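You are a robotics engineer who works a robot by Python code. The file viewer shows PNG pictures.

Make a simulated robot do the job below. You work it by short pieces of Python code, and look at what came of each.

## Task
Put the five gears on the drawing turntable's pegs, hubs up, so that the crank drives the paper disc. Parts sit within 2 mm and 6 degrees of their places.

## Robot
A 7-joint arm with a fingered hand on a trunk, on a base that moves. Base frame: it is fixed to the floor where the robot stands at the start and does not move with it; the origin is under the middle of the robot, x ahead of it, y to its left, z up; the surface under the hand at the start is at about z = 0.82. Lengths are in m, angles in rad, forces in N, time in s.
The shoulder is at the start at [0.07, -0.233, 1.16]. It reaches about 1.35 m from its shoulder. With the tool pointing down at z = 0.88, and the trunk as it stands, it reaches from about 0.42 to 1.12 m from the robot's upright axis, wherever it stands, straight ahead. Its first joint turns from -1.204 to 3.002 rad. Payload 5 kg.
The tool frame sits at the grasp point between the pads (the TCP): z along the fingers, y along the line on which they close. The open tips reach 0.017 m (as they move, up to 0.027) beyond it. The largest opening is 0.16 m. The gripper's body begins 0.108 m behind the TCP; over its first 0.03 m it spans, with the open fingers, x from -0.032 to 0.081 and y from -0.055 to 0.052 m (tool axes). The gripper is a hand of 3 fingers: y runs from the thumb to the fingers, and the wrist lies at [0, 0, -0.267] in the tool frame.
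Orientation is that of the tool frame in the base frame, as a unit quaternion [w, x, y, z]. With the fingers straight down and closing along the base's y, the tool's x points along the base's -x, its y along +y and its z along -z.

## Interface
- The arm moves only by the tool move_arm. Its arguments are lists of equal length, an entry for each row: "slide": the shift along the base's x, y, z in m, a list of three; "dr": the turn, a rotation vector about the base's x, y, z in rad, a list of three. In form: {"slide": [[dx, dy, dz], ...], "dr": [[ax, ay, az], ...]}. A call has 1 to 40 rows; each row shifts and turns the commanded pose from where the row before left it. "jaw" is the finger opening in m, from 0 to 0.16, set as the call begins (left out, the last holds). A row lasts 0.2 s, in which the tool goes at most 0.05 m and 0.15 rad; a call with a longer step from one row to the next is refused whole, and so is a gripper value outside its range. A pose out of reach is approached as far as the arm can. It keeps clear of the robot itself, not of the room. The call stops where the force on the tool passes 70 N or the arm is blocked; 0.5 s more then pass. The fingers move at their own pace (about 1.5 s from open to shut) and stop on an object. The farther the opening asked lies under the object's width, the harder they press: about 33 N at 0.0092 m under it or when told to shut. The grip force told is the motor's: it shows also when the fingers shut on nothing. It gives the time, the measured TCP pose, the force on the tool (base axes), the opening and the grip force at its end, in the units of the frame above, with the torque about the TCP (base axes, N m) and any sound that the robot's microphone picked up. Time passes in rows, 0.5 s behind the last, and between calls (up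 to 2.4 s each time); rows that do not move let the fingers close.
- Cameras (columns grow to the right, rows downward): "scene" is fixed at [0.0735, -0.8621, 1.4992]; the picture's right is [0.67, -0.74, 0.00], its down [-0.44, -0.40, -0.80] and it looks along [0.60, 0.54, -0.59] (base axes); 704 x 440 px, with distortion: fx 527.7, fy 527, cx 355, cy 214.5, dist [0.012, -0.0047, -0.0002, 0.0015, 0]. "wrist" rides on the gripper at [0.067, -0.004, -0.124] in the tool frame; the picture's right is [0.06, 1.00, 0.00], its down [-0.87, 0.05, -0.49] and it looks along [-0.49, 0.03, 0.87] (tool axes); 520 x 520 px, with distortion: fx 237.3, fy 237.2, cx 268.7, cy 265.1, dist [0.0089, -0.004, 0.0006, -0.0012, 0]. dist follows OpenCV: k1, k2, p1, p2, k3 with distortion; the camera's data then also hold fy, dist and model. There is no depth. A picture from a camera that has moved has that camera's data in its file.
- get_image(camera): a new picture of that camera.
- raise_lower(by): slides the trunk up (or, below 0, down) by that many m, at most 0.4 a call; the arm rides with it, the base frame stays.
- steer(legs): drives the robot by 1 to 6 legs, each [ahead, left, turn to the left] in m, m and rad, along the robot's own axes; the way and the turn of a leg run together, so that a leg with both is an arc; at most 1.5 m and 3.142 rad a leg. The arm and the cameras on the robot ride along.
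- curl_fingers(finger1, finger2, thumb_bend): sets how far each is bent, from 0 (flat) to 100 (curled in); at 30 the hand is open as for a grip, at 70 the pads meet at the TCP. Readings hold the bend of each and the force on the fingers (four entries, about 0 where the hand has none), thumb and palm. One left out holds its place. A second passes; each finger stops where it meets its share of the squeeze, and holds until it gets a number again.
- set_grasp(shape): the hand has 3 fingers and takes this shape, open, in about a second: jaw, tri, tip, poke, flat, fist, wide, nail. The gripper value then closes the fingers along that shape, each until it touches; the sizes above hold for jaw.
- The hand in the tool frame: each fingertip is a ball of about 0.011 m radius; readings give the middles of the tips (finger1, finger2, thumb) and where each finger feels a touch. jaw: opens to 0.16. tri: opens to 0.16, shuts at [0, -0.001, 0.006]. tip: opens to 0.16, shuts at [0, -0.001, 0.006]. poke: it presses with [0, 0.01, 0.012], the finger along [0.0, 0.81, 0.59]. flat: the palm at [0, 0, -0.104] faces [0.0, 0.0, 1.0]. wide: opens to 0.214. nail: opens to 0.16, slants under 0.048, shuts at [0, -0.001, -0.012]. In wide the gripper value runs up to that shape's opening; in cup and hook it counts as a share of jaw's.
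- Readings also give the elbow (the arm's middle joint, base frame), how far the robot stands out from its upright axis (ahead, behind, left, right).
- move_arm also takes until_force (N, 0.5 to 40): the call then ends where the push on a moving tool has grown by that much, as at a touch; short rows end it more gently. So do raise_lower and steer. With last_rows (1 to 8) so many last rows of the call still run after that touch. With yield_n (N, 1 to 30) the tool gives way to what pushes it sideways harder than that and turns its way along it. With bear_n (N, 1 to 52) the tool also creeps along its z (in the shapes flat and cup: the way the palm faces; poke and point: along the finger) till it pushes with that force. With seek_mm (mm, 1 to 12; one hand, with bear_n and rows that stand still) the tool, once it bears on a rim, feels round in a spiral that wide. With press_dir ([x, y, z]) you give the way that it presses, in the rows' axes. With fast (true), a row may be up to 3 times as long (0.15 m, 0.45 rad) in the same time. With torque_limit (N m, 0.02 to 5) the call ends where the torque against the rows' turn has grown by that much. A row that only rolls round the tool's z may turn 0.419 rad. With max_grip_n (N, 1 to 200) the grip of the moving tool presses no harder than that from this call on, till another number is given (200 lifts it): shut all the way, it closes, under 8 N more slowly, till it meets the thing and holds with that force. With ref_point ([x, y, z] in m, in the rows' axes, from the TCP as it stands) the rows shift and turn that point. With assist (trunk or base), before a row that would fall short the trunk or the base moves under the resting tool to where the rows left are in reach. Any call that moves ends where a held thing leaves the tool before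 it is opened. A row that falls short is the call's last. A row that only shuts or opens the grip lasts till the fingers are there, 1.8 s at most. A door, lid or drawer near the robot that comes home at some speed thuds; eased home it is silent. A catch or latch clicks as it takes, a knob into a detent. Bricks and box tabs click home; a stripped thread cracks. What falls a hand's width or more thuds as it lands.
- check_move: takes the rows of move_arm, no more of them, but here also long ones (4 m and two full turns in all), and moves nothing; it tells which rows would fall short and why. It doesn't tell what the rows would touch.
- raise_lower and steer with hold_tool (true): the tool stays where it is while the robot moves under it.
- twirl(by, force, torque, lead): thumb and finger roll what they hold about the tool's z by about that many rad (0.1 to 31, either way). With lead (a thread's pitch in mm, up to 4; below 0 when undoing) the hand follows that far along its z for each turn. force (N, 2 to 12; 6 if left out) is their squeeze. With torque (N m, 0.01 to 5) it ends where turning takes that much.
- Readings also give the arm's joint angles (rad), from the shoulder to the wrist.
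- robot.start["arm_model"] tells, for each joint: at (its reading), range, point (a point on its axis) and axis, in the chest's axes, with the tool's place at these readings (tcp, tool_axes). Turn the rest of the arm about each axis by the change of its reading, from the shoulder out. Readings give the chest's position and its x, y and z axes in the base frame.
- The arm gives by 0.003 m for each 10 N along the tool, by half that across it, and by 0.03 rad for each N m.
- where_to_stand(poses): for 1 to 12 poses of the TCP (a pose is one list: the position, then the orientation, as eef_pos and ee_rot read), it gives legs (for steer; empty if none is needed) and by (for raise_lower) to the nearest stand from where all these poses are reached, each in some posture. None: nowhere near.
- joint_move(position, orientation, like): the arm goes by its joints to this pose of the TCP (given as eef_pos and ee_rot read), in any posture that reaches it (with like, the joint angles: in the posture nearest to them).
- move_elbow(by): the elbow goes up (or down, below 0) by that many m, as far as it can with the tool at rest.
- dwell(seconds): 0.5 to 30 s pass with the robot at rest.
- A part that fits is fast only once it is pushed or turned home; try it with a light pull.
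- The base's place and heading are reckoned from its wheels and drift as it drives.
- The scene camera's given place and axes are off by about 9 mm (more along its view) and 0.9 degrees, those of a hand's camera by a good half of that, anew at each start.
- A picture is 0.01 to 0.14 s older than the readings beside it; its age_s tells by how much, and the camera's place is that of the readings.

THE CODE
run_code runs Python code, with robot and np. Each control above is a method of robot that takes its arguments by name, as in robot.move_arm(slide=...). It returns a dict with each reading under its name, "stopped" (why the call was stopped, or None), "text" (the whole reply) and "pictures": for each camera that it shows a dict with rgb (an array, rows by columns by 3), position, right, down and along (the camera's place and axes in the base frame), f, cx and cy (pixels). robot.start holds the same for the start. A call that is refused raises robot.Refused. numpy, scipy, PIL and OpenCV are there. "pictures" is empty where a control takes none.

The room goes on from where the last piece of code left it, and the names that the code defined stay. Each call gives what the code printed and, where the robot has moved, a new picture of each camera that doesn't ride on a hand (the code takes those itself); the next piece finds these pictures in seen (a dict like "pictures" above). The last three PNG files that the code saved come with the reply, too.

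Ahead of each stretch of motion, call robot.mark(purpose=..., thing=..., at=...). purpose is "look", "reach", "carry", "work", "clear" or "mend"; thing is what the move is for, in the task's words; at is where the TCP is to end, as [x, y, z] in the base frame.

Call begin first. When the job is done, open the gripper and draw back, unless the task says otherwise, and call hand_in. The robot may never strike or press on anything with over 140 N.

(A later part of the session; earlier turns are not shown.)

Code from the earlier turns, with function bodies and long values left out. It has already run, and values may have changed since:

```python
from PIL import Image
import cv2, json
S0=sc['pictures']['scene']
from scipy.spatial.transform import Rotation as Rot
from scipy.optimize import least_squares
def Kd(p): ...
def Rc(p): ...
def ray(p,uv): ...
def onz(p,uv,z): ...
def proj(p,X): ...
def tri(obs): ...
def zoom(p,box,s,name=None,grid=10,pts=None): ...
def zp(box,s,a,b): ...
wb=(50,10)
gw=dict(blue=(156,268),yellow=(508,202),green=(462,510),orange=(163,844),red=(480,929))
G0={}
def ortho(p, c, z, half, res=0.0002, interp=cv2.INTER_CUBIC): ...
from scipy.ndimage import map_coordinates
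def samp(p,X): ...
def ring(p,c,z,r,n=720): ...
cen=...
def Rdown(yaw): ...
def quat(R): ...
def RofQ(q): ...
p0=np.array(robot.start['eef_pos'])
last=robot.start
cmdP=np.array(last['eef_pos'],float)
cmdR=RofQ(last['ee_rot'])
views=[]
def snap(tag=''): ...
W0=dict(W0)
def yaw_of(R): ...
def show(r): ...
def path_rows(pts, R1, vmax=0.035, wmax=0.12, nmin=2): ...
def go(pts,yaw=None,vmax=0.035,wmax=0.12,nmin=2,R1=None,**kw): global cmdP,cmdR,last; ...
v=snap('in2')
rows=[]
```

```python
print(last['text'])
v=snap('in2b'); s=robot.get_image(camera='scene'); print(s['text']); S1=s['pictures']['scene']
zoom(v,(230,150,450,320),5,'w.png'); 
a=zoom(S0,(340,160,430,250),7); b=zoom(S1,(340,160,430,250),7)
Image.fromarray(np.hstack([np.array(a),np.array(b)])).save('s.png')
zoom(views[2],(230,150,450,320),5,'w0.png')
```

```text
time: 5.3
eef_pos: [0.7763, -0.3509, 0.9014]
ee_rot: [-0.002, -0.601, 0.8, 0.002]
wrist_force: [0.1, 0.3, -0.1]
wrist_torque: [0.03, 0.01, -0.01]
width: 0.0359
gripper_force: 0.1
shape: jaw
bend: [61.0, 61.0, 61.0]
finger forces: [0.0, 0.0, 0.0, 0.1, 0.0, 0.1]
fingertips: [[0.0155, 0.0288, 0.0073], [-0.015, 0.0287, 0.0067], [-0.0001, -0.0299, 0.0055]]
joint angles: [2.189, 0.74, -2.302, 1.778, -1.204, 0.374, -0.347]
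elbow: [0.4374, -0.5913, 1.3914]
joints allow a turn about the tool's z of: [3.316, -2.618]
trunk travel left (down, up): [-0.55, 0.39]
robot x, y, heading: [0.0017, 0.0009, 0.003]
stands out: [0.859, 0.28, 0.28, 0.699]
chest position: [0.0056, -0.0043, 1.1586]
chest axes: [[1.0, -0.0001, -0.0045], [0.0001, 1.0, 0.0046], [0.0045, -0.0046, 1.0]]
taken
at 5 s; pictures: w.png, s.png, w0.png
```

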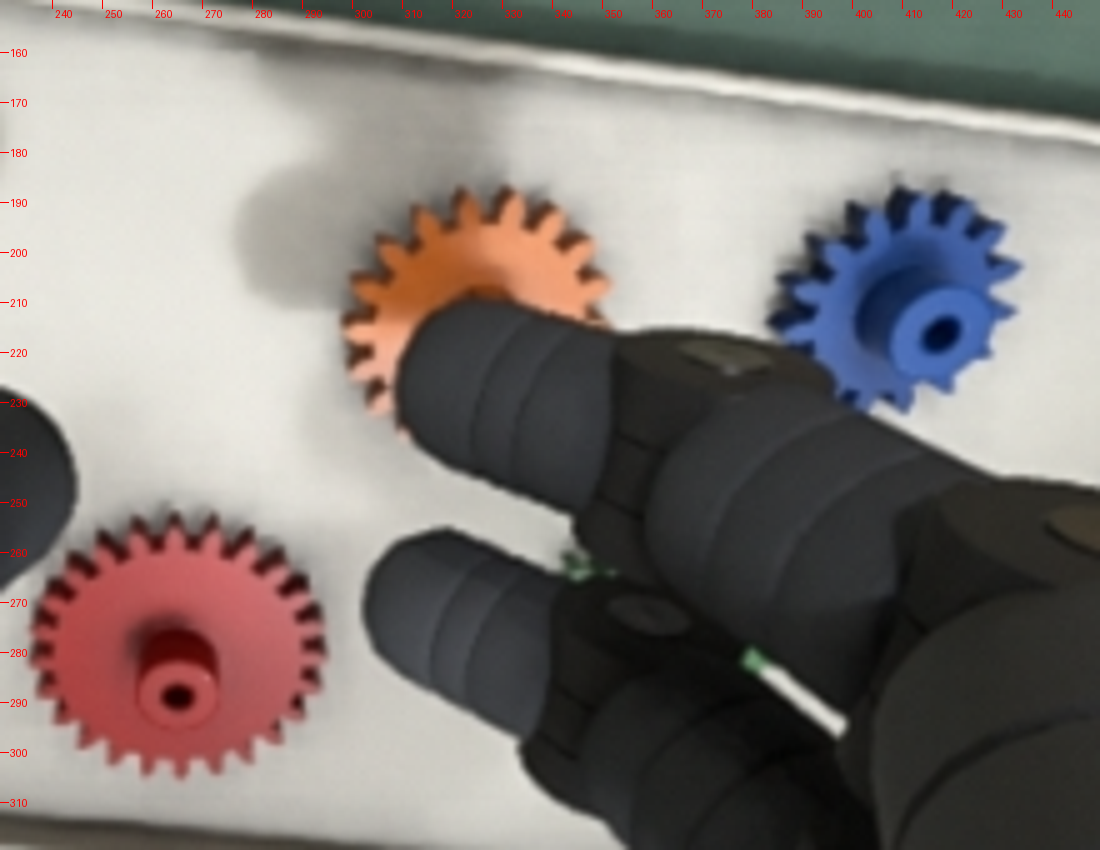

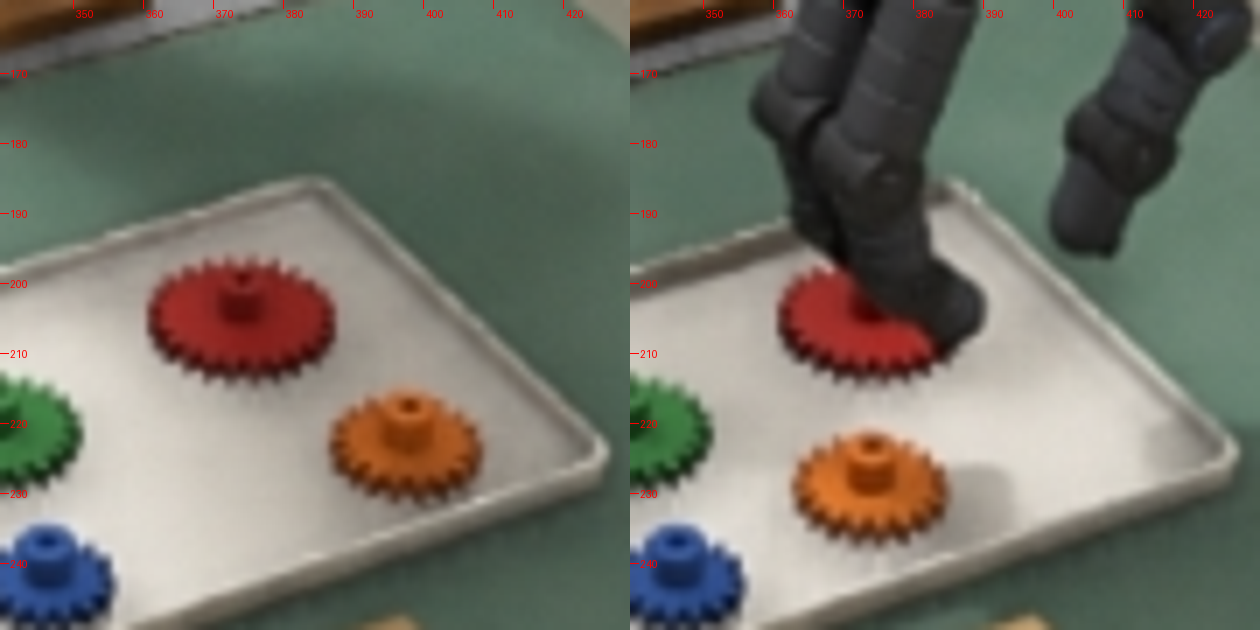

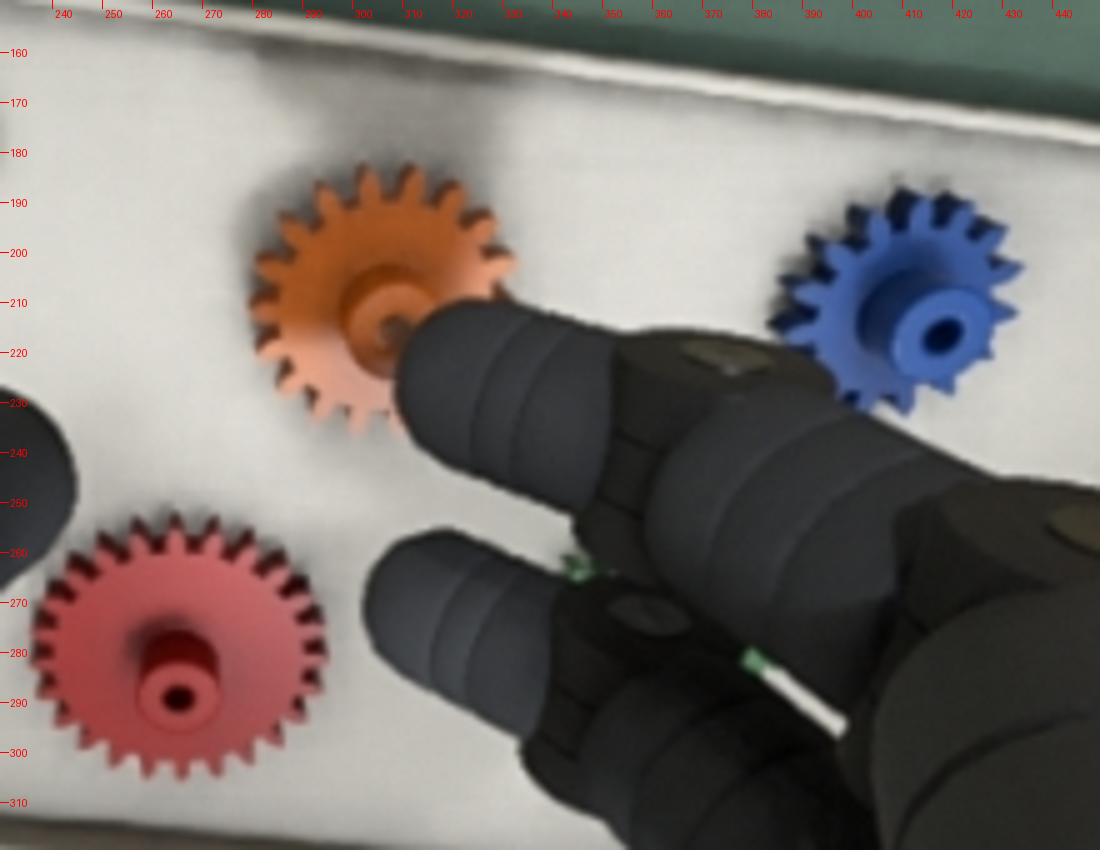

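```python
v=snap('in2c'); print('diff',np.abs(v['rgb'].astype(float)-views[3]['rgb']).mean(), np.abs(v['rgb'].astype(float)-views[3]['rgb'])[185:235,295:355].mean())
def blob(p,uv,r=4.0,it=4):
    # centroid of a dark bore
    g=p['rgb'].astype(float).max(2); u,vv=uv
    for _ in range(it):
        ys,xs=np.mgrid[int(vv)-12:int(vv)+13,int(u)-12:int(u)+13]; m=np.hypot(xs-u,ys-vv)<=r
        G=g[ys,xs]; lo=G[m].min(); hi=np.median(G[(np.hypot(xs-u,ys-vv)<=r+.7)&(np.hypot(xs-u,ys-vv)>r-.7)])
        w=np.clip((hi-G)/(hi-lo)-0.25,0,0.4)*m; u=(w*xs).sum()/w.sum(); vv=(w*ys).sum()/w.sum()
    return np.array([u,vv])
obs={}
for k in gw: obs[k]=[(0,blob(W0,zp(wb,6,*gw[k])))]
for k,q in dict(orange=(471,260),blue=(696,192),green=(669,337),yellow=(774,318),red=(521,396)).items(): obs[k].append((1,blob(views[1],(q[0]/2-.25,q[1]/2-.25),4.5)))
for k,q in dict(blue=(417.3,216.2),red=(265,288.7)).items(): obs[k].append((4,blob(views[4],q,6)))
for k in obs:
    print(k,[o[1].round(2) for o in obs[k]],tri([(views[i],uv) for i,uv in obs[k]]))
for p in views:
    Rt=p['R']; print(p['tag'],Rt.inv().apply(p['position']-p['P']).round(4),(Rc(p)@Rt.as_matrix()).round(4).tolist())
```

```text
diff 6.278043639053254 7.234333333333334
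blue [array([75.3 , 54.47]), array([347.6 ,  95.81]), array([417.77, 216.5 ])] (array([ 0.65652529, -0.32966185,  0.83764396]), [array([-1.3, -2.2]), array([-0.8,  0.6]), array([-1.9,  0.7])])
yellow [array([134.16,  43.2 ]), array([387.05, 158.88])] (array([ 0.64036422, -0.2469662 ,  0.83753955]), [array([-0.6, -1.6]), array([-1.4,  0.9])])
green [array([126.64,  94.45]), array([334.48, 168.45])] (array([ 0.69815552, -0.26986246,  0.83720921]), [array([-0.4, -1.2]), array([-1.1,  0.8])])
orange [array([ 76.87, 150.21]), array([235.21, 129.65])] (array([ 0.77778588, -0.36661002,  0.8359297 ]), [array([-0.2, -1. ]), array([-1. ,  0.8])])
red [array([129.43, 164.57]), array([260.25, 197.8 ]), array([265.1 , 288.98])] (array([ 0.79397885, -0.28699297,  0.83712881]), [array([-0.2, -0.9]), array([-0.5,  0.5]), array([-0.5, -0. ])])
start [ 0.0659 -0.0046 -0.126 ] [[0.0627, 0.998, 0.0005], [-0.8697, 0.0549, -0.4905], [-0.4895, 0.0303, 0.8714]]
in1 [ 0.0667 -0.0049 -0.1252] [[0.064, 0.9979, 0.0004], [-0.869, 0.0559, -0.4917], [-0.4907, 0.0312, 0.8708]]
in2 [ 0.0671 -0.0039 -0.1245] [[0.0622, 0.9981, 0.0004], [-0.869, 0.0543, -0.4918], [-0.4909, 0.0303, 0.8707]]
in2b [ 0.0669 -0.0037 -0.1248] [[0.062, 0.9981, 0.0008], [-0.8691, 0.0543, -0.4917], [-0.4908, 0.0298, 0.8708]]
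in2c [ 0.0669 -0.0037 -0.1248] [[0.062, 0.9981, 0.0008], [-0.8691, 0.0543, -0.4917], [-0.4908, 0.0298, 0.8708]]
at 5 s; pictures: none, as the robot has not moved
```

```python
def sphere_outline(p,C,r,n=60):
    o=np.array(p['position']); d=C-o; L=np.linalg.norm(d); d/=L
    e1=np.cross(d,[1,0,0.3]); e1/=np.linalg.norm(e1); e2=np.cross(d,e1); a=np.arange(n)*2*np.pi/n
    rr=r*np.sqrt(1-(r/L)**2); cc=C-d*r*r/L
    return proj(p,cc+rr*(np.cos(a)[:,None]*e1+np.sin(a)[:,None]*e2))
ims=[]
for p,box in ((views[4],(190,195,370,310)),(views[1],(190,195,370,310))):
    pts=np.vstack([sphere_outline(p,p['P']+p['R'].apply(t),0.011) for t in p['tips']])
    q=dict(p); q['rgb']=(255*(p['rgb']/255.)**0.6).astype(np.uint8)
    ims.append(np.array(zoom(q,box,6,pts=pts)))
Image.fromarray(np.vstack(ims)).save('w.png')
```

```text
at 5 s; pictures: w.png
```

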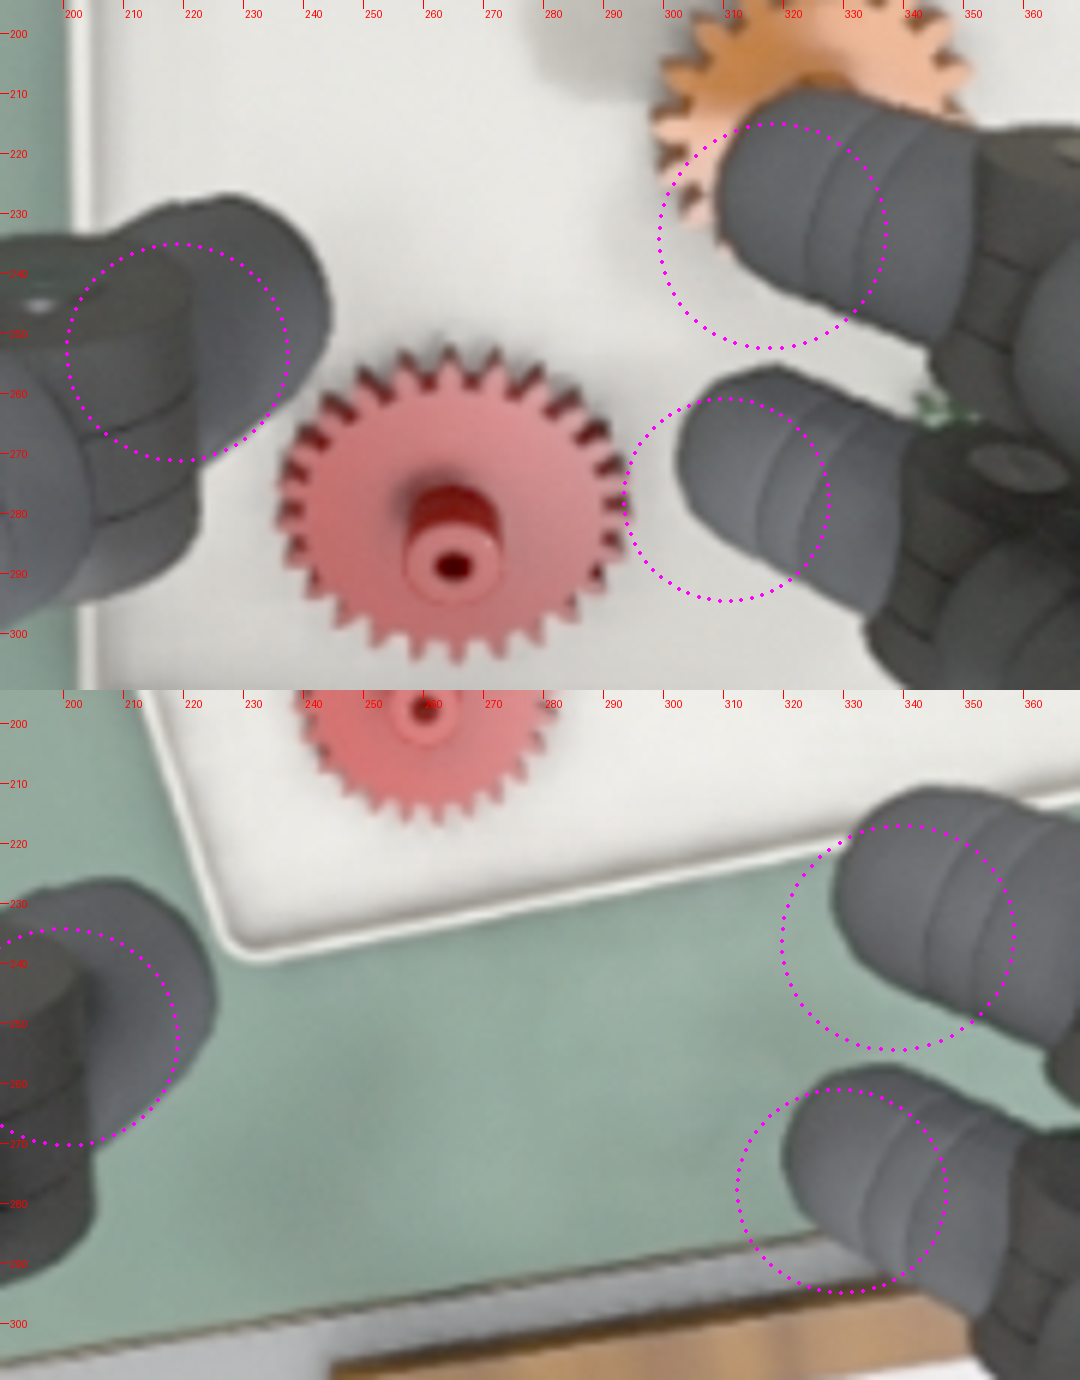

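```python
Mnom=np.mean([Rc(p)@p['R'].as_matrix() for p in views[:4]],0); U,_,V=np.linalg.svd(Mnom); Mnom=U@V
tnom=np.array([0.067,-0.004,-0.124])
def toolpose(p):
    Rt=Rc(p).T@Mnom; return np.array(p['position'])-Rt@tnom,Rt
for p in views: print(p['tag'],toolpose(p)[0].round(4),p['P'],p['cmdP'])
def match(pa,uv,pb,z,half=0.012,search=0.02,res=0.0004):
    X=onz(pa,[uv],z)[0]
    A=ortho(pa,X,z,half,res); B=ortho(pb,X,z,half+search,res)
    r=cv2.matchTemplate(B,A,cv2.TM_CCOEFF_NORMED); _,mx,_,l=cv2.minMaxLoc(r)
    if not(0<l[0]<r.shape[1]-1 and 0<l[1]<r.shape[0]-1): return None,0
    f=lambda a,b,c:0.5*(a-c)/(a-2*b+c)
    dx=l[0]+f(*r[l[1],l[0]-1:l[0]+2])-(r.shape[1]-1)/2; dy=l[1]+f(*r[l[1]-1:l[1]+2,l[0]])-(r.shape[0]-1)/2
    return proj(pb,X+np.array([dx*res,-dy*res,0]))[0],mx
feat={'trayA':(189,103),'trayB':(406,48),'trayC':(398,205),'trayD':(230,237),'board':(265.5,32),'tape1':(276,319),'tape2':(287,370),'tape3':(388,358),'wood':(245,309)}
for k,uv in feat.items():
    o=[(1,np.array(uv,float))]
    for j in (0,4):
        q,m=match(views[1],uv,views[j],0.825)
        print(k,j,None if q is None else q.round(1),round(m,3))
        if q is not None and m>0.85 and 5<q[0]<515 and 5<q[1]<515: o.append((j,q))
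    if len(o)>1: obs[k]=o; print('   ',tri([(views[i],u) for i,u in o]))
```

```text
start [ 0.7998 -0.0569  1.1367] [ 0.7988 -0.0563  1.1348] [ 0.7988 -0.0563  1.1348]
in1 [ 0.7797 -0.2893  1.0237] [ 0.7788 -0.2891  1.0225] [ 0.78 -0.29  1.02]
in2 [ 0.7763 -0.3509  0.9019] [ 0.7763 -0.3509  0.9014] [ 0.777 -0.352  0.9  ]
in2b [ 0.7761 -0.3507  0.9022] [ 0.7763 -0.3509  0.9014] [ 0.777 -0.352  0.9  ]
in2c [ 0.7761 -0.3507  0.9022] [ 0.7763 -0.3509  0.9014] [ 0.777 -0.352  0.9  ]
trayA 0 [ 57.9 167.2] 0.745
trayA 4 [209.3 146.6] 0.781
trayB 0 [58.4  1. ] 0.569
trayB 4 [499.7 187. ] 0.894
    (array([ 0.58572993, -0.33579303,  0.82660689]), [array([ 0.3, -0.6]), array([-0.6,  0.4])])
trayC 0 [187.5  51.2] 0.73
trayC 4 [419.5 333.9] 0.258
trayD 0 [151.9 197.4] 0.825
trayD 4 [208.3 304. ] 0.682
board 0 [26.1 92.8] 0.913
board 4 [350.8 103.2] 0.909
    (array([ 0.70417392, -0.41936289,  0.83182066]), [array([-1. ,  0.5]), array([-1.2, -1.9]), array([-1.9,  1.6])])
tape1 0 [248.5 222.5] 0.941
tape1 4 [233.1 406.6] 0.996
    (array([ 0.88583318, -0.09000279,  0.82747744]), [array([-0.2,  0.1]), array([-0.,  0.]), array([ 0.3, -0.1])])
tape2 0 [312.8 250.9] 0.995
tape2 4 [226.8 454.2] 0.995
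    (array([0.93684906, 0.04118113, 0.82823196]), [array([-0.2,  0.2]), array([ 0. , -0.2]), array([ 0., -0.])])
tape3 0 [374.4 149.1] 0.794
tape3 4 [345.7 459.5] 0.405
wood 0 [227.6 239.6] 0.781
wood 4 [198.8 386.9] 0.871
    (array([ 0.92454841, -0.13215145,  0.81865889]), [array([-0.1,  0. ]), array([ 0.1, -0. ])])
at 5 s; pictures: none, as the robot has not moved
```

```python
cal=np.zeros(6)
def cam(p,c=None,dp=None):
    c=cal if c is None else c
    P,Rt=toolpose(p)
    if dp is not None: P=P+dp[:3]; Rt=Rot.from_rotvec(dp[3:]).as_matrix()@Rt
    M=Rot.from_rotvec(c[3:]).as_matrix()@Mnom; Rw=M@Rt.T
    q=dict(p); q.update(position=P+Rt@(tnom+c[:3]),right=Rw[0],down=Rw[1],along=Rw[2],TP=P,TR=Rt); return q
def toolcam(c=None):
    c=cal if c is None else c
    M=Rot.from_rotvec(c[3:]).as_matrix()@Mnom
    q=dict(W0); q.update(position=tnom+c[:3],right=M[0],down=M[1],along=M[2]); return q
tipsT=np.array([[.015,.029,.0067],[-.015,.029,.0067],[0,-.030,.0055]])
tipuv=proj(views[4],views[4]['P']+views[4]['R'].apply(views[4]['tips']))+np.array([[8.5,-6.3],[8,-6.5],[7.5,-7.2]])
def bundle(obs,usetips=True,sig=None,verbose=True):
    keys=list(obs); vs=sorted({i for k in keys for i,_ in obs[k]})
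    X0=np.array([tri([(cam(views[i]),u) for i,u in obs[k]])[0] for k in keys])
    def res(x):
        c=x[:6]; dp=x[6:6+6*len(vs)].reshape(-1,6); X=x[6+6*len(vs):].reshape(-1,3)
        cs={i:cam(views[i],c,dp[j]) for j,i in enumerate(vs)}
        r=[c[:3]/0.004,c[3:]/0.007,(dp[:,:3]/0.0004).ravel(),(dp[:,3:]/0.0008).ravel()]
        for j,k in enumerate(keys):
            s=0.2 if (k in gw or k[0]=='P') else 0.5
            for i,u in obs[k]: r.append((proj(cs[i],X[j])[0]-u)/s)
        if usetips: r.append((proj(toolcam(c),tipsT)-tipuv).ravel()/1.5)
        return np.concatenate(r)
    s=least_squares(res,np.r_[cal,np.zeros(6*len(vs)),X0.ravel()],x_scale=0.001,loss='soft_l1',f_scale=2)
    cov=np.linalg.inv(s.jac.T@s.jac); x=s.x
    X=dict(zip(keys,x[6+6*len(vs):].reshape(-1,3))); dps=dict(zip(vs,x[6:6+6*len(vs)].reshape(-1,6)))
    if verbose:
        print('cal',(x[:3]*1000).round(2),np.degrees(x[3:6]).round(3),'sd',(np.sqrt(np.diag(cov))[:3]*1000).round(2),np.degrees(np.sqrt(np.diag(cov))[3:6]).round(3),'cost',s.cost.round(1))
        for k in keys: print(' ',k,X[k].round(4),[(proj(cam(views[i],x[:6],dps[i]),X[k])[0]-u).round(1).tolist() for i,u in obs[k]])
        print(' tips',(proj(toolcam(x[:6]),tipsT)-tipuv).round(1).tolist()); print(' dp',{i:(d*1000).round(1).tolist() for i,d in dps.items()})
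    return x[:6],X,dps
obs.pop('wood',None)
_=bundle(obs,False); cal,XX,dps=bundle(obs,True)
```

```text
cal [-2.32 -2.3   0.04] [-0.166  0.127  0.043] sd [1.94 2.41 4.  ] [0.251 0.209 0.314] cost 2.4
  blue [ 0.6601 -0.3305  0.8407] [[0.0, 0.0], [-0.0, -0.0], [0.0, 0.0]]
  yellow [ 0.6434 -0.2488  0.8404] [[-0.0, -0.0], [-0.0, 0.0]]
  green [ 0.7008 -0.2715  0.8406] [[0.0, 0.0], [0.0, -0.0]]
  orange [ 0.7795 -0.367   0.8407] [[0.0, -0.1], [-0.1, 0.0]]
  red [ 0.7959 -0.2886  0.8408] [[-0.0, 0.1], [0.1, -0.0], [-0.0, -0.0]]
  trayB [ 0.5909 -0.3362  0.8289] [[-0.0, 0.1], [0.0, -0.0]]
  board [ 0.7073 -0.4189  0.8363] [[-0.1, -0.0], [0.0, -0.1], [-0.0, 0.1]]
  tape1 [ 0.8874 -0.0934  0.8294] [[0.1, -0.2], [-0.1, 0.6], [0.3, -0.0]]
  tape2 [0.9382 0.0373 0.8291] [[0.1, -0.1], [-0.0, 0.2], [0.0, -0.0]]
 tips [[-2.4, 5.5], [-2.4, 5.3], [-3.3, 5.3]]
 dp {0: [-0.0, 0.0, 0.1, 0.1, -0.0, -0.4], 1: [0.2, -0.1, -0.1, -0.1, -0.1, 0.3], 4: [-0.1, 0.1, 0.0, -0.0, 0.1, 0.1]}
cal [-4.24 -4.18 -2.82] [-0.069  0.021 -0.114] sd [1.11 0.75 1.86] [0.201 0.145 0.216] cost 3.7
  blue [ 0.6627 -0.3291  0.8453] [[0.0, 0.0], [-0.0, 0.0], [0.0, -0.0]]
  yellow [ 0.6463 -0.2479  0.8453] [[-0.0, -0.0], [-0.0, 0.0]]
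  green [ 0.7033 -0.2706  0.8454] [[0.0, 0.0], [0.0, -0.0]]
  orange [ 0.7814 -0.3656  0.8454] [[0.0, -0.1], [-0.1, 0.0]]
  red [ 0.7978 -0.2878  0.8455] [[0.0, 0.1], [0.1, -0.1], [-0.0, 0.0]]
  trayB [ 0.594  -0.3347  0.8338] [[-0.0, 0.1], [0.1, -0.1]]
  board [ 0.7096 -0.417   0.8407] [[-0.1, 0.0], [0.0, -0.1], [0.0, 0.0]]
  tape1 [ 0.889  -0.0938  0.8342] [[0.1, -0.3], [-0.0, 0.5], [0.2, 0.1]]
  tape2 [0.9399 0.0363 0.834 ] [[0.1, -0.2], [0.0, 0.0], [-0.1, 0.1]]
 tips [[-0.2, 0.4], [-0.3, 0.1], [-0.0, 0.3]]
 dp {0: [-0.0, 0.1, 0.0, 0.2, 0.0, -0.3], 1: [0.1, -0.1, -0.3, -0.2, -0.1, 0.2], 4: [-0.1, 0.0, 0.2, 0.1, 0.0, 0.1]}
at 5 s; pictures: none, as the robot has not moved
```

```python
from scipy.optimize import minimize
from scipy.ndimage import gaussian_filter
CV={i:cam(views[i],cal,dps.get(i,dps[4])) for i in range(5)}
# height of the toothed face: where tooth rings of several views agree
def ringfit(p,c,z,N,r,mask=None):
    an,v=ring(p,c,z,r); v=v-gaussian_filter(v,(720/N*0.7,0),mode='wrap')
    return an,v
for k,Ns,r in (('yellow',(11,12,13),.0135),('blue',(14,15,16),.017),('orange',(17,18,19),.020),('green',(19,20,21,22),.0233),('red',(22,23,24,25,26),.0266)):
    best=[]
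    for z in np.arange(0.826,0.840,0.0005):
        an,v=ring(CV[1],XX[k],z,r); F=np.abs(np.fft.rfft(v-v.mean(0),axis=0)).sum(1)
        an,v0=ring(CV[0],XX[k],z,r); F0=np.abs(np.fft.rfft(v0-v0.mean(0),axis=0)).sum(1)
        best+= [(round(F[N]+F0[N]),N,round(z,4)) for N in Ns]
    print(k,sorted(best)[::-1][:3])
Image.fromarray(np.vstack([np.hstack([ortho(CV[1],XX[k],0.8325,0.032,0.0002) for k in ('yellow','blue','orange','green','red')]),np.hstack([ortho(CV[4],XX['blue'],0.8325,0.032,0.0002),ortho(CV[4],XX['blue'],0.8453,0.032,0.0002),ortho(CV[4],(0.735,-0.35),0.8325,0.032,0.0002),ortho(CV[4],XX['red'],0.8453,0.032,0.0002),ortho(CV[4],XX['red'],0.8325,0.032,0.0002)])])).save('o.png')
```

```text
yellow [(73007, 11, np.float64(0.8305)), (72661, 11, np.float64(0.83)), (71586, 12, np.float64(0.8335))]
blue [(63069, 14, np.float64(0.832)), (62341, 14, np.float64(0.8325)), (61911, 14, np.float64(0.8315))]
orange [(34579, 18, np.float64(0.8335)), (34181, 18, np.float64(0.834)), (33710, 18, np.float64(0.833))]
green [(57553, 20, np.float64(0.831)), (56999, 20, np.float64(0.8305)), (56934, 20, np.float64(0.8315))]
red [(32762, 23, np.float64(0.832)), (32473, 23, np.float64(0.8315)), (32382, 23, np.float64(0.8325))]
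at 5 s; pictures: o.png
```

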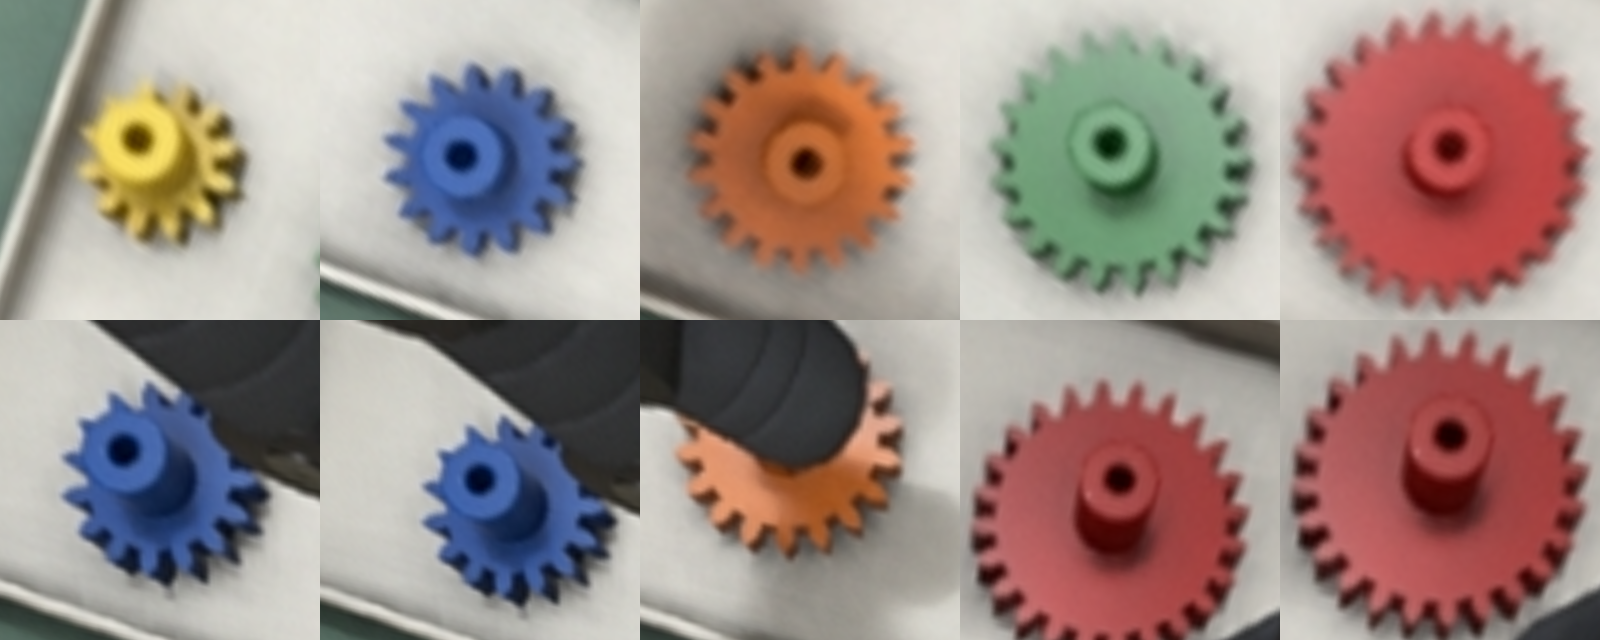

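```python
NT=dict(yellow=12,blue=14,orange=18,green=20,red=23)
def outline(N,ra,h=0.0048,w=(0.27,0.23,0.07),m=3):
    # tooth on +x ; half widths as share of the circular pitch at root, middle, tip
    pit=2*np.pi*(ra-h*.47)/N; prof=[(ra-h,-w[0]*pit),(ra-h*.47,-w[1]*pit),(ra,-w[2]*pit),(ra,w[2]*pit),(ra-h*.47,w[1]*pit),(ra-h,w[0]*pit)]
    V=np.array([[r*np.cos(k*2*np.pi/N+s/r),r*np.sin(k*2*np.pi/N+s/r)] for k in range(N) for r,s in prof])
    V2=np.roll(V,-1,0); t=(np.arange(m)+.5)/m
    P=(V[:,None]*(1-t)[None,:,None]+V2[:,None]*t[None,:,None]).reshape(-1,2); d=np.repeat(V2-V,m,0); L=np.linalg.norm(d,axis=1)
    return P,np.c_[d[:,1],-d[:,0]]/L[:,None],L/m
def circ(r,n=48):
    a=np.arange(n)*2*np.pi/n; u=np.c_[np.cos(a),np.sin(a)]; return r*u,u,np.full(n,2*np.pi*r/n)
def prep(p,s=0.5):
    if 'fl' not in p or p.get('fls')!=s:
        from scipy.ndimage import spline_filter
        im=np.sqrt(p['rgb'].astype(float)/255)
        p['fl']=[spline_filter(gaussian_filter(im[...,c],s),3) for c in range(3)]; p['fls']=s
    return p['fl']
def smp(p,uv): return np.stack([map_coordinates(f,[uv[:,1],uv[:,0]],order=3,prefilter=False,mode='nearest') for f in prep(p)],1)
def place(P2,c,ph,Rm=None,dz=0):
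    Q=np.c_[P2,np.full(len(P2),dz)]@Rot.from_euler('z',ph).as_matrix().T
    if Rm is not None: Q=Q@Rm.T
    return Q+np.array(c)
def escore(p,ol,c,ph,Rm=None,dz=0,sel=None,sat=0.08):
    P,Nn,L=ol; a=proj(p,place(P,c,ph,Rm,dz)); b=proj(p,place(P+Nn*1e-4,c,ph,Rm,dz)); n=b-a; n/=np.linalg.norm(n,axis=1)[:,None]
    g=np.linalg.norm(smp(p,a+.5*n)-smp(p,a-.5*n),axis=1); g=g/(g+sat)
    w=L.copy()
    if sel is not None: w=w*sel(a)
    return (g*w).sum()/L.sum()
def nm(f,x0,step,it=1500):
    x0=np.array(x0,float); step=np.array(step,float)
    for s in (1,0.4):
        r=minimize(lambda y:-f(x0+y*step),np.zeros(len(x0)),method='Nelder-Mead',options=dict(initial_simplex=np.vstack([np.zeros(len(x0)),s*np.eye(len(x0))]),xatol=0.02,fatol=1e-5,maxfev=it))
        x0=x0+r.x*step
    return x0,-r.fun
RA=dict(yellow=.016,blue=.0195,orange=.0226,green=.026,red=.0295); PH={}
for k in NT:
    vs=[CV[0],CV[1]]+([CV[4]] if k in('red',) else [])
    N=NT[k]; c=XX[k]
    phs=np.arange(24)/24*2*np.pi/N; ol=outline(N,RA[k])
    ph=phs[np.argmax([sum(escore(p,ol,[c[0],c[1],0.8325],a) for p in vs) for a in phs])]
    x,s=nm(lambda x:sum(escore(p,outline(N,x[4],x[5]),x[:3],x[3]) for p in vs),[c[0],c[1],0.8325,ph,RA[k],.0048],[.0003,.0003,.0005,.02,.0003,.0003])
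    y,s2=nm(lambda y:sum(escore(p,circ(y[0]),c,0) for p in vs),[.008],[.0003]); y2,s2=nm(lambda y:sum(escore(p,circ(y[0]),c,0) for p in vs),[.003],[.0003])
    print(k,x.round(4),'dxy',((x[:2]-c[:2])*1000).round(2),'hub h',round(c[2]-x[2],4),'ph',np.degrees(x[3]).round(1),'s',round(s/len(vs),3),'hub r',y.round(4),'bore',y2.round(4)); RA[k]=x[4]; PH[k]=x[3]
p=CV[4]
pts=np.vstack([proj(p,place(outline(NT[k],RA[k])[0],[*XX[k][:2],0.8325],PH[k])) for k in('red','blue')])
zoom(p,(230,175,440,315),6,'w.png',pts=pts)
```

```text
yellow [ 0.6462 -0.248   0.8333  0.1736  0.0155  0.0042] dxy [-0.08 -0.08] hub h 0.012 ph 9.9 s 0.565 hub r [0.0078] bore [0.0026]
blue [ 0.662  -0.3296  0.833   0.1976  0.019   0.0035] dxy [-0.78 -0.46] hub h 0.0124 ph 11.3 s 0.538 hub r [0.0072] bore [0.0025]
orange [ 0.7814 -0.3656  0.8332  0.1617  0.0219  0.0039] dxy [0.08 0.02] hub h 0.0122 ph 9.3 s 0.535 hub r [0.0074] bore [0.0026]
green [ 0.7033 -0.2703  0.8313  0.257   0.026   0.0046] dxy [-0.01  0.3 ] hub h 0.0141 ph 14.7 s 0.482 hub r [0.0086] bore [0.0026]
red [ 0.7978 -0.2876  0.832  -0.006   0.0295  0.0043] dxy [-0.04  0.23] hub h 0.0135 ph -0.3 s 0.515 hub r [0.007] bore [0.0025]
at 5 s; pictures: w.png
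```

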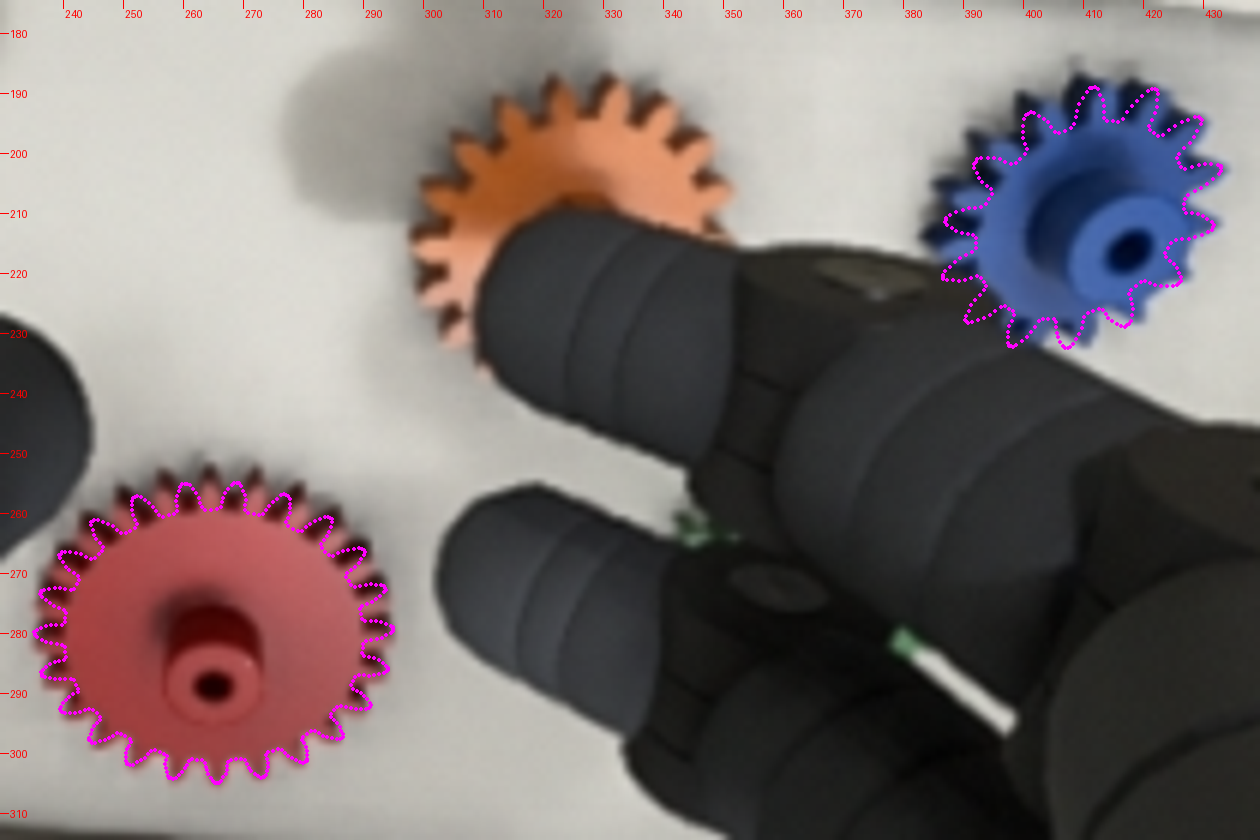

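```python
NT=dict(yellow=12,blue=15,orange=18,green=21,red=24)
for k in NT:
    vs=[CV[0],CV[1]]+([CV[4]] if k in('red',) else [])
    N=NT[k]; c=XX[k]; RA[k]=(N+2)*0.00225/2
    phs=np.arange(24)/24*2*np.pi/N; ol=outline(N,RA[k])
    ph=phs[np.argmax([sum(escore(p,ol,[c[0],c[1],0.833],a) for p in vs) for a in phs])]
    x,s=nm(lambda x:sum(escore(p,outline(N,x[4],x[5]),x[:3],x[3]) for p in vs),[c[0],c[1],0.833,ph,RA[k],.0045],[.0003,.0003,.0005,.02,.0003,.0003])
    print(k,x.round(4),'dxy',((x[:2]-c[:2])*1000).round(2),'hub h',round(c[2]-x[2],4),'ph',np.degrees(x[3]).round(1),'s',round(s/len(vs),3)); RA[k]=x[4]; PH[k]=x[3]
p=CV[4]
def fitgear(p,k,c0,z,sel=None,search=0.004,Rm=None):
    N=NT[k]; ol=outline(N,RA[k],0.0043); olc=outline(N,RA[k],0.0043,m=1); best=(0,)
    g=np.arange(-search,search+1e-9,0.001)
    for dx in g:
        for dy in g:
            for a in np.arange(6)/6*2*np.pi/N:
                s=escore(p,olc,[c0[0]+dx,c0[1]+dy,z],a,sel=sel,Rm=Rm)
                if s>best[0]: best=(s,c0[0]+dx,c0[1]+dy,a)
    x,s=nm(lambda x:escore(p,ol,[x[0],x[1],z],x[2],sel=sel,Rm=Rm),best[1:],[.0003,.0003,.02])
    return x,s
def darkmask(p,th=85,dil=5):
    im=p['rgb'].astype(int); m=((im.max(2)<th)&(im.max(2)-im.min(2)<22)).astype(np.uint8)
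    m=cv2.morphologyEx(m,cv2.MORPH_OPEN,np.ones((7,7),np.uint8)); m=cv2.dilate(m,np.ones((dil,dil),np.uint8))
    mf=gaussian_filter(1.-m,0.7)
    return lambda uv: map_coordinates(mf,[uv[:,1],uv[:,0]],order=1,cval=0)
xo,s=fitgear(p,'orange',(0.733,-0.35),0.833,darkmask(p)); print('orange now',xo,s)
pts=np.vstack([proj(p,place(outline(NT[k],RA[k],.0043)[0],[*XX[k][:2],0.833],PH[k])) for k in('red','blue')]+[proj(p,place(outline(18,RA['orange'],.0043)[0],[*xo[:2],0.833],xo[2]))])
zoom(p,(230,175,440,315),6,'w.png',pts=pts)
```

```text
yellow [ 0.6462 -0.248   0.8333  0.1736  0.0155  0.0042] dxy [-0.08 -0.08] hub h 0.012 ph 9.9 s 0.565
blue [ 0.6627 -0.3291  0.8334  0.4059  0.019   0.0041] dxy [0.01 0.01] hub h 0.0119 ph 23.3 s 0.597
orange [ 0.7814 -0.3656  0.8332  0.1616  0.0219  0.0039] dxy [0.08 0.02] hub h 0.0122 ph 9.3 s 0.535
green [ 0.7033 -0.2705  0.8336  0.0316  0.0256  0.0042] dxy [-0.    0.09] hub h 0.0118 ph 1.8 s 0.551
red [ 0.7978 -0.2879  0.8331  0.0542  0.0294  0.0042] dxy [ 0.02 -0.09] hub h 0.0124 ph 3.1 s 0.597
orange now [ 0.7343863  -0.34624209  0.23243045] 0.2944557748869497
at 5 s; pictures: w.png
```

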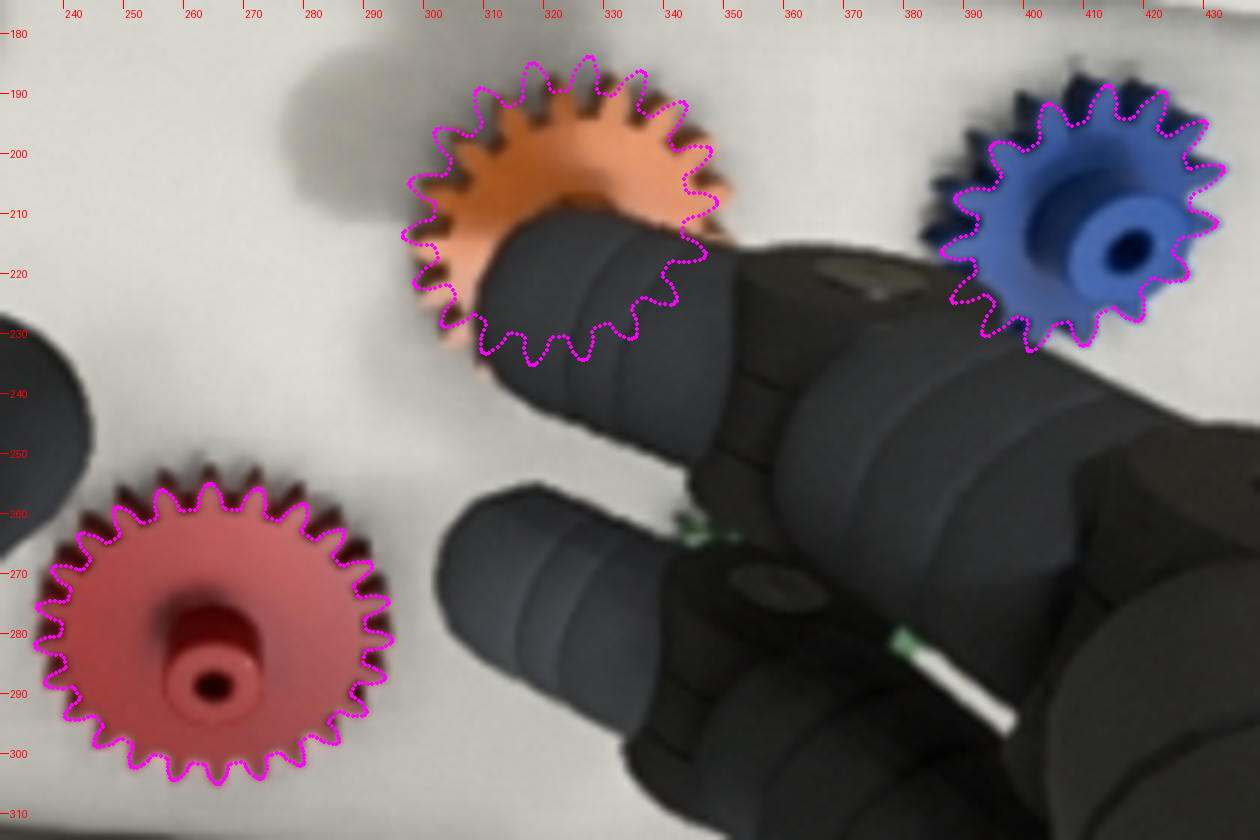

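```python
c0=onz(CV[4],[(324.3,212.3)],0.833)[0]
xo,s=fitgear(p,'orange',c0,0.8332,darkmask(p),search=0.001); print('orange now',c0,xo,s)
HUBOFF=np.array([0,0.0033,0])
def tcp_for(c,yaw,z): 
    o=Rdown(np.radians(yaw)).apply(HUBOFF); return np.array([c[0]-o[0],c[1]-o[1],z])
tgt=tcp_for(xo,60,0.868)
robot.mark(purpose='reach',thing='orange gear',at=[float(tgt[0]),float(tgt[1]),0.850])
go([[tgt[0],tgt[1],0.895],tgt],yaw=60,jaw=0.016,vmax=0.02); v=snap('o_pre'); p=cam(v)
print(last['fingertips'],p['TP'])
xo2,s=fitgear(p,'orange',xo,0.8332,darkmask(p),search=0.001); print(xo2,s)
zoom(p,(200,170,360,330),6,'w.png',pts=np.vstack([proj(p,place(outline(18,RA['orange'],.0043)[0],[*xo[:2],0.8332],xo[2])),proj(p,place(circ(.0075)[0],[*xo[:2],0.8453],0))]))
```

```text
orange now [ 0.73320403 -0.34487542  0.833     ] [ 0.73393411 -0.34454806  0.14542022] 0.3544732647134191
t 6.8 pos [0.7351, -0.3451, 0.8712] cmd [ 0.7368 -0.3462  0.868 ] yaw 60.16 zax [ 0.001  -0.0017 -1.    ] F [-0.7, -0.1, -0.3] T [0.01, -0.02, -0.04] w 0.0178 gf 0.2 stop None
[[0.0156, 0.0192, 0.0056], [-0.0159, 0.0187, 0.0066], [0.0001, -0.0198, 0.0044]] [ 0.73716868 -0.34383888  0.87025365]
[ 0.73249725 -0.34361234  0.13311771] 0.2751160945545548
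at 7 s; pictures: scene, w.png
```

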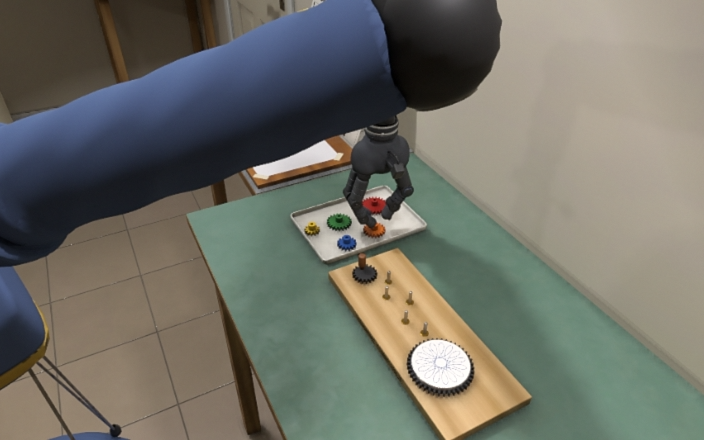

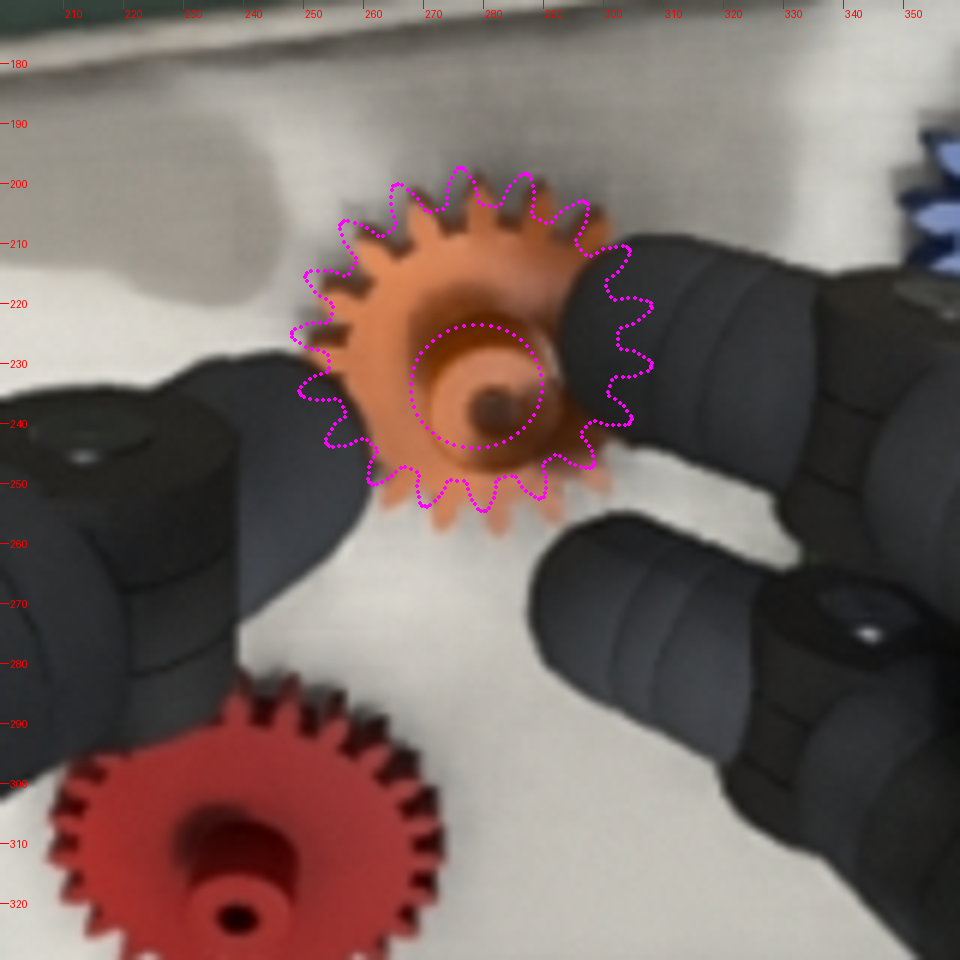

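```python
def report(v):
    p=cam(v); print(v['tag'],'age',v['age_s'],'camTP',p['TP'].round(4),'eef',v['P'],'cmd',v['cmdP'].round(4),'zax',p['TR'][:,2].round(4),'yaw %.2f'%yaw_of(Rot.from_matrix(p['TR'])))
    return p
p=report(views[5]); b=blob(p,(239,322),6); print('red',b,proj(p,XX['red']), onz(p,[b],0.8455)-XX['red'])
v=snap('o_pre2'); p=report(v); b=blob(p,(239,322),6); print('red',b,proj(p,XX['red']), onz(p,[b],0.8455)-XX['red'])
b=blob(p,(281.5,237.5),6); print('orange',b,onz(p,[b],0.8455))
zoom(p,(200,170,360,330),6,'w.png',pts=np.vstack([proj(p,place(outline(18,RA['orange'],.0043)[0],[*xo[:2],0.8332],xo[2])),proj(p,place(circ(.0075)[0],XX['red'],0))]))
```

```text
o_pre age 0.022 camTP [ 0.7372 -0.3438  0.8703] eef [ 0.7351 -0.3451  0.8712] cmd [ 0.7368 -0.3462  0.868 ] zax [ 0.0016 -0.0016 -1.    ] yaw 60.06
red [239.11443415 322.71805673] [[239.16168575 321.7532083 ]] [[5.64820787e-04 9.07279080e-04 1.98697432e-05]]
o_pre2 age 0.022 camTP [ 0.7372 -0.3438  0.8703] eef [ 0.7351 -0.3451  0.8712] cmd [ 0.7368 -0.3462  0.868 ] zax [ 0.0016 -0.0016 -1.    ] yaw 60.06
red [239.10544804 322.71387858] [[239.16168575 321.7532083 ]] [[5.69292502e-04 8.99808465e-04 1.98697432e-05]]
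orange [284.54801048 240.22253991] [[ 0.73231733 -0.33879188  0.8455    ]]
at 7 s; pictures: w.png
```

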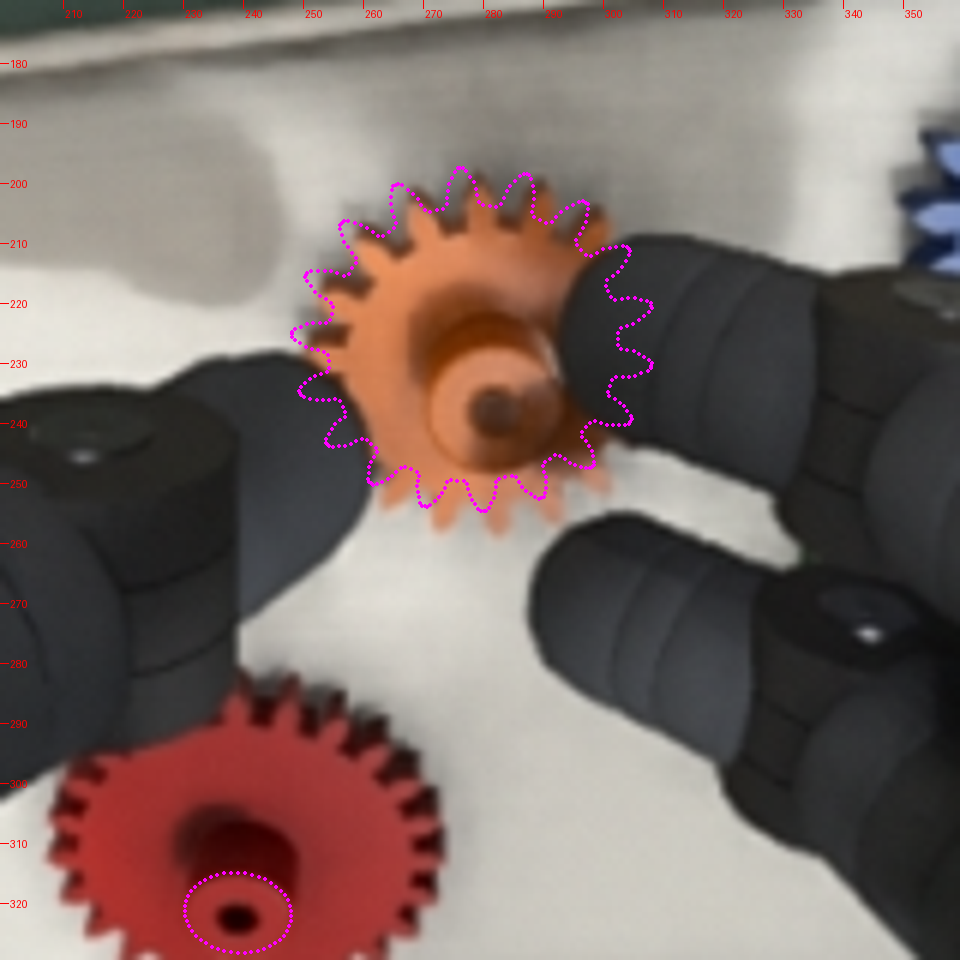

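```python
HH=0.012; RH=0.0075; RB=0.0026
def gscore(p,k,c,ph,Rm=None,sel=None,wh=0.35):
    return escore(p,outline(NT[k],RA[k],0.0042),c,ph,Rm,0,sel)+wh*escore(p,circ(RH),c,0,Rm,HH,sel)+wh*escore(p,circ(RB,24),c,0,Rm,HH,sel)
def fitg(p,k,c0,sel=None,freez=False,Rm=None):
    N=NT[k]; phs=np.arange(12)/12*2*np.pi/N
    ph=phs[np.argmax([gscore(p,k,c0,a,Rm,sel) for a in phs])]
    if freez:
        x,s=nm(lambda x:gscore(p,k,x[:3],x[3],Rm,sel),[*c0,ph],[.0003,.0003,.001,.02]); return x[:3],x[3],s
    x,s=nm(lambda x:gscore(p,k,[x[0],x[1],c0[2]],x[2],Rm,sel),[c0[0],c0[1],ph],[.0003,.0003,.02]); return np.array([x[0],x[1],c0[2]]),x[2],s
def gpts(p,k,c,ph,Rm=None):
    return np.vstack([proj(p,place(outline(NT[k],RA[k],.0042)[0],c,ph,Rm)),proj(p,place(circ(RH)[0],c,0,Rm,HH)),proj(p,place(circ(RB,16)[0],c,0,Rm,HH))])
c0=onz(p,[(281.7,238)],0.8453)[0]-[0,0,HH]
co,pho,s=fitg(p,'orange',c0,darkmask(p)); print(co,np.degrees(pho),s)
print('free z',fitg(p,'orange',co,darkmask(p),True))
print('in tool',p['TR'].T@(co-p['TP']))
zoom(p,(200,170,360,330),6,'w.png',pts=gpts(p,'orange',co,pho))
```

```text
[ 0.73325979 -0.34105671  0.8333    ] 8.068637779263344 0.6965845311418215
free z (array([ 0.73309744, -0.34152842,  0.83459074]), np.float64(0.1413044710807564), np.float64(0.6984935573666937))
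in tool [-0.00048121  0.00485644  0.03694287]
at 7 s; pictures: w.png
```

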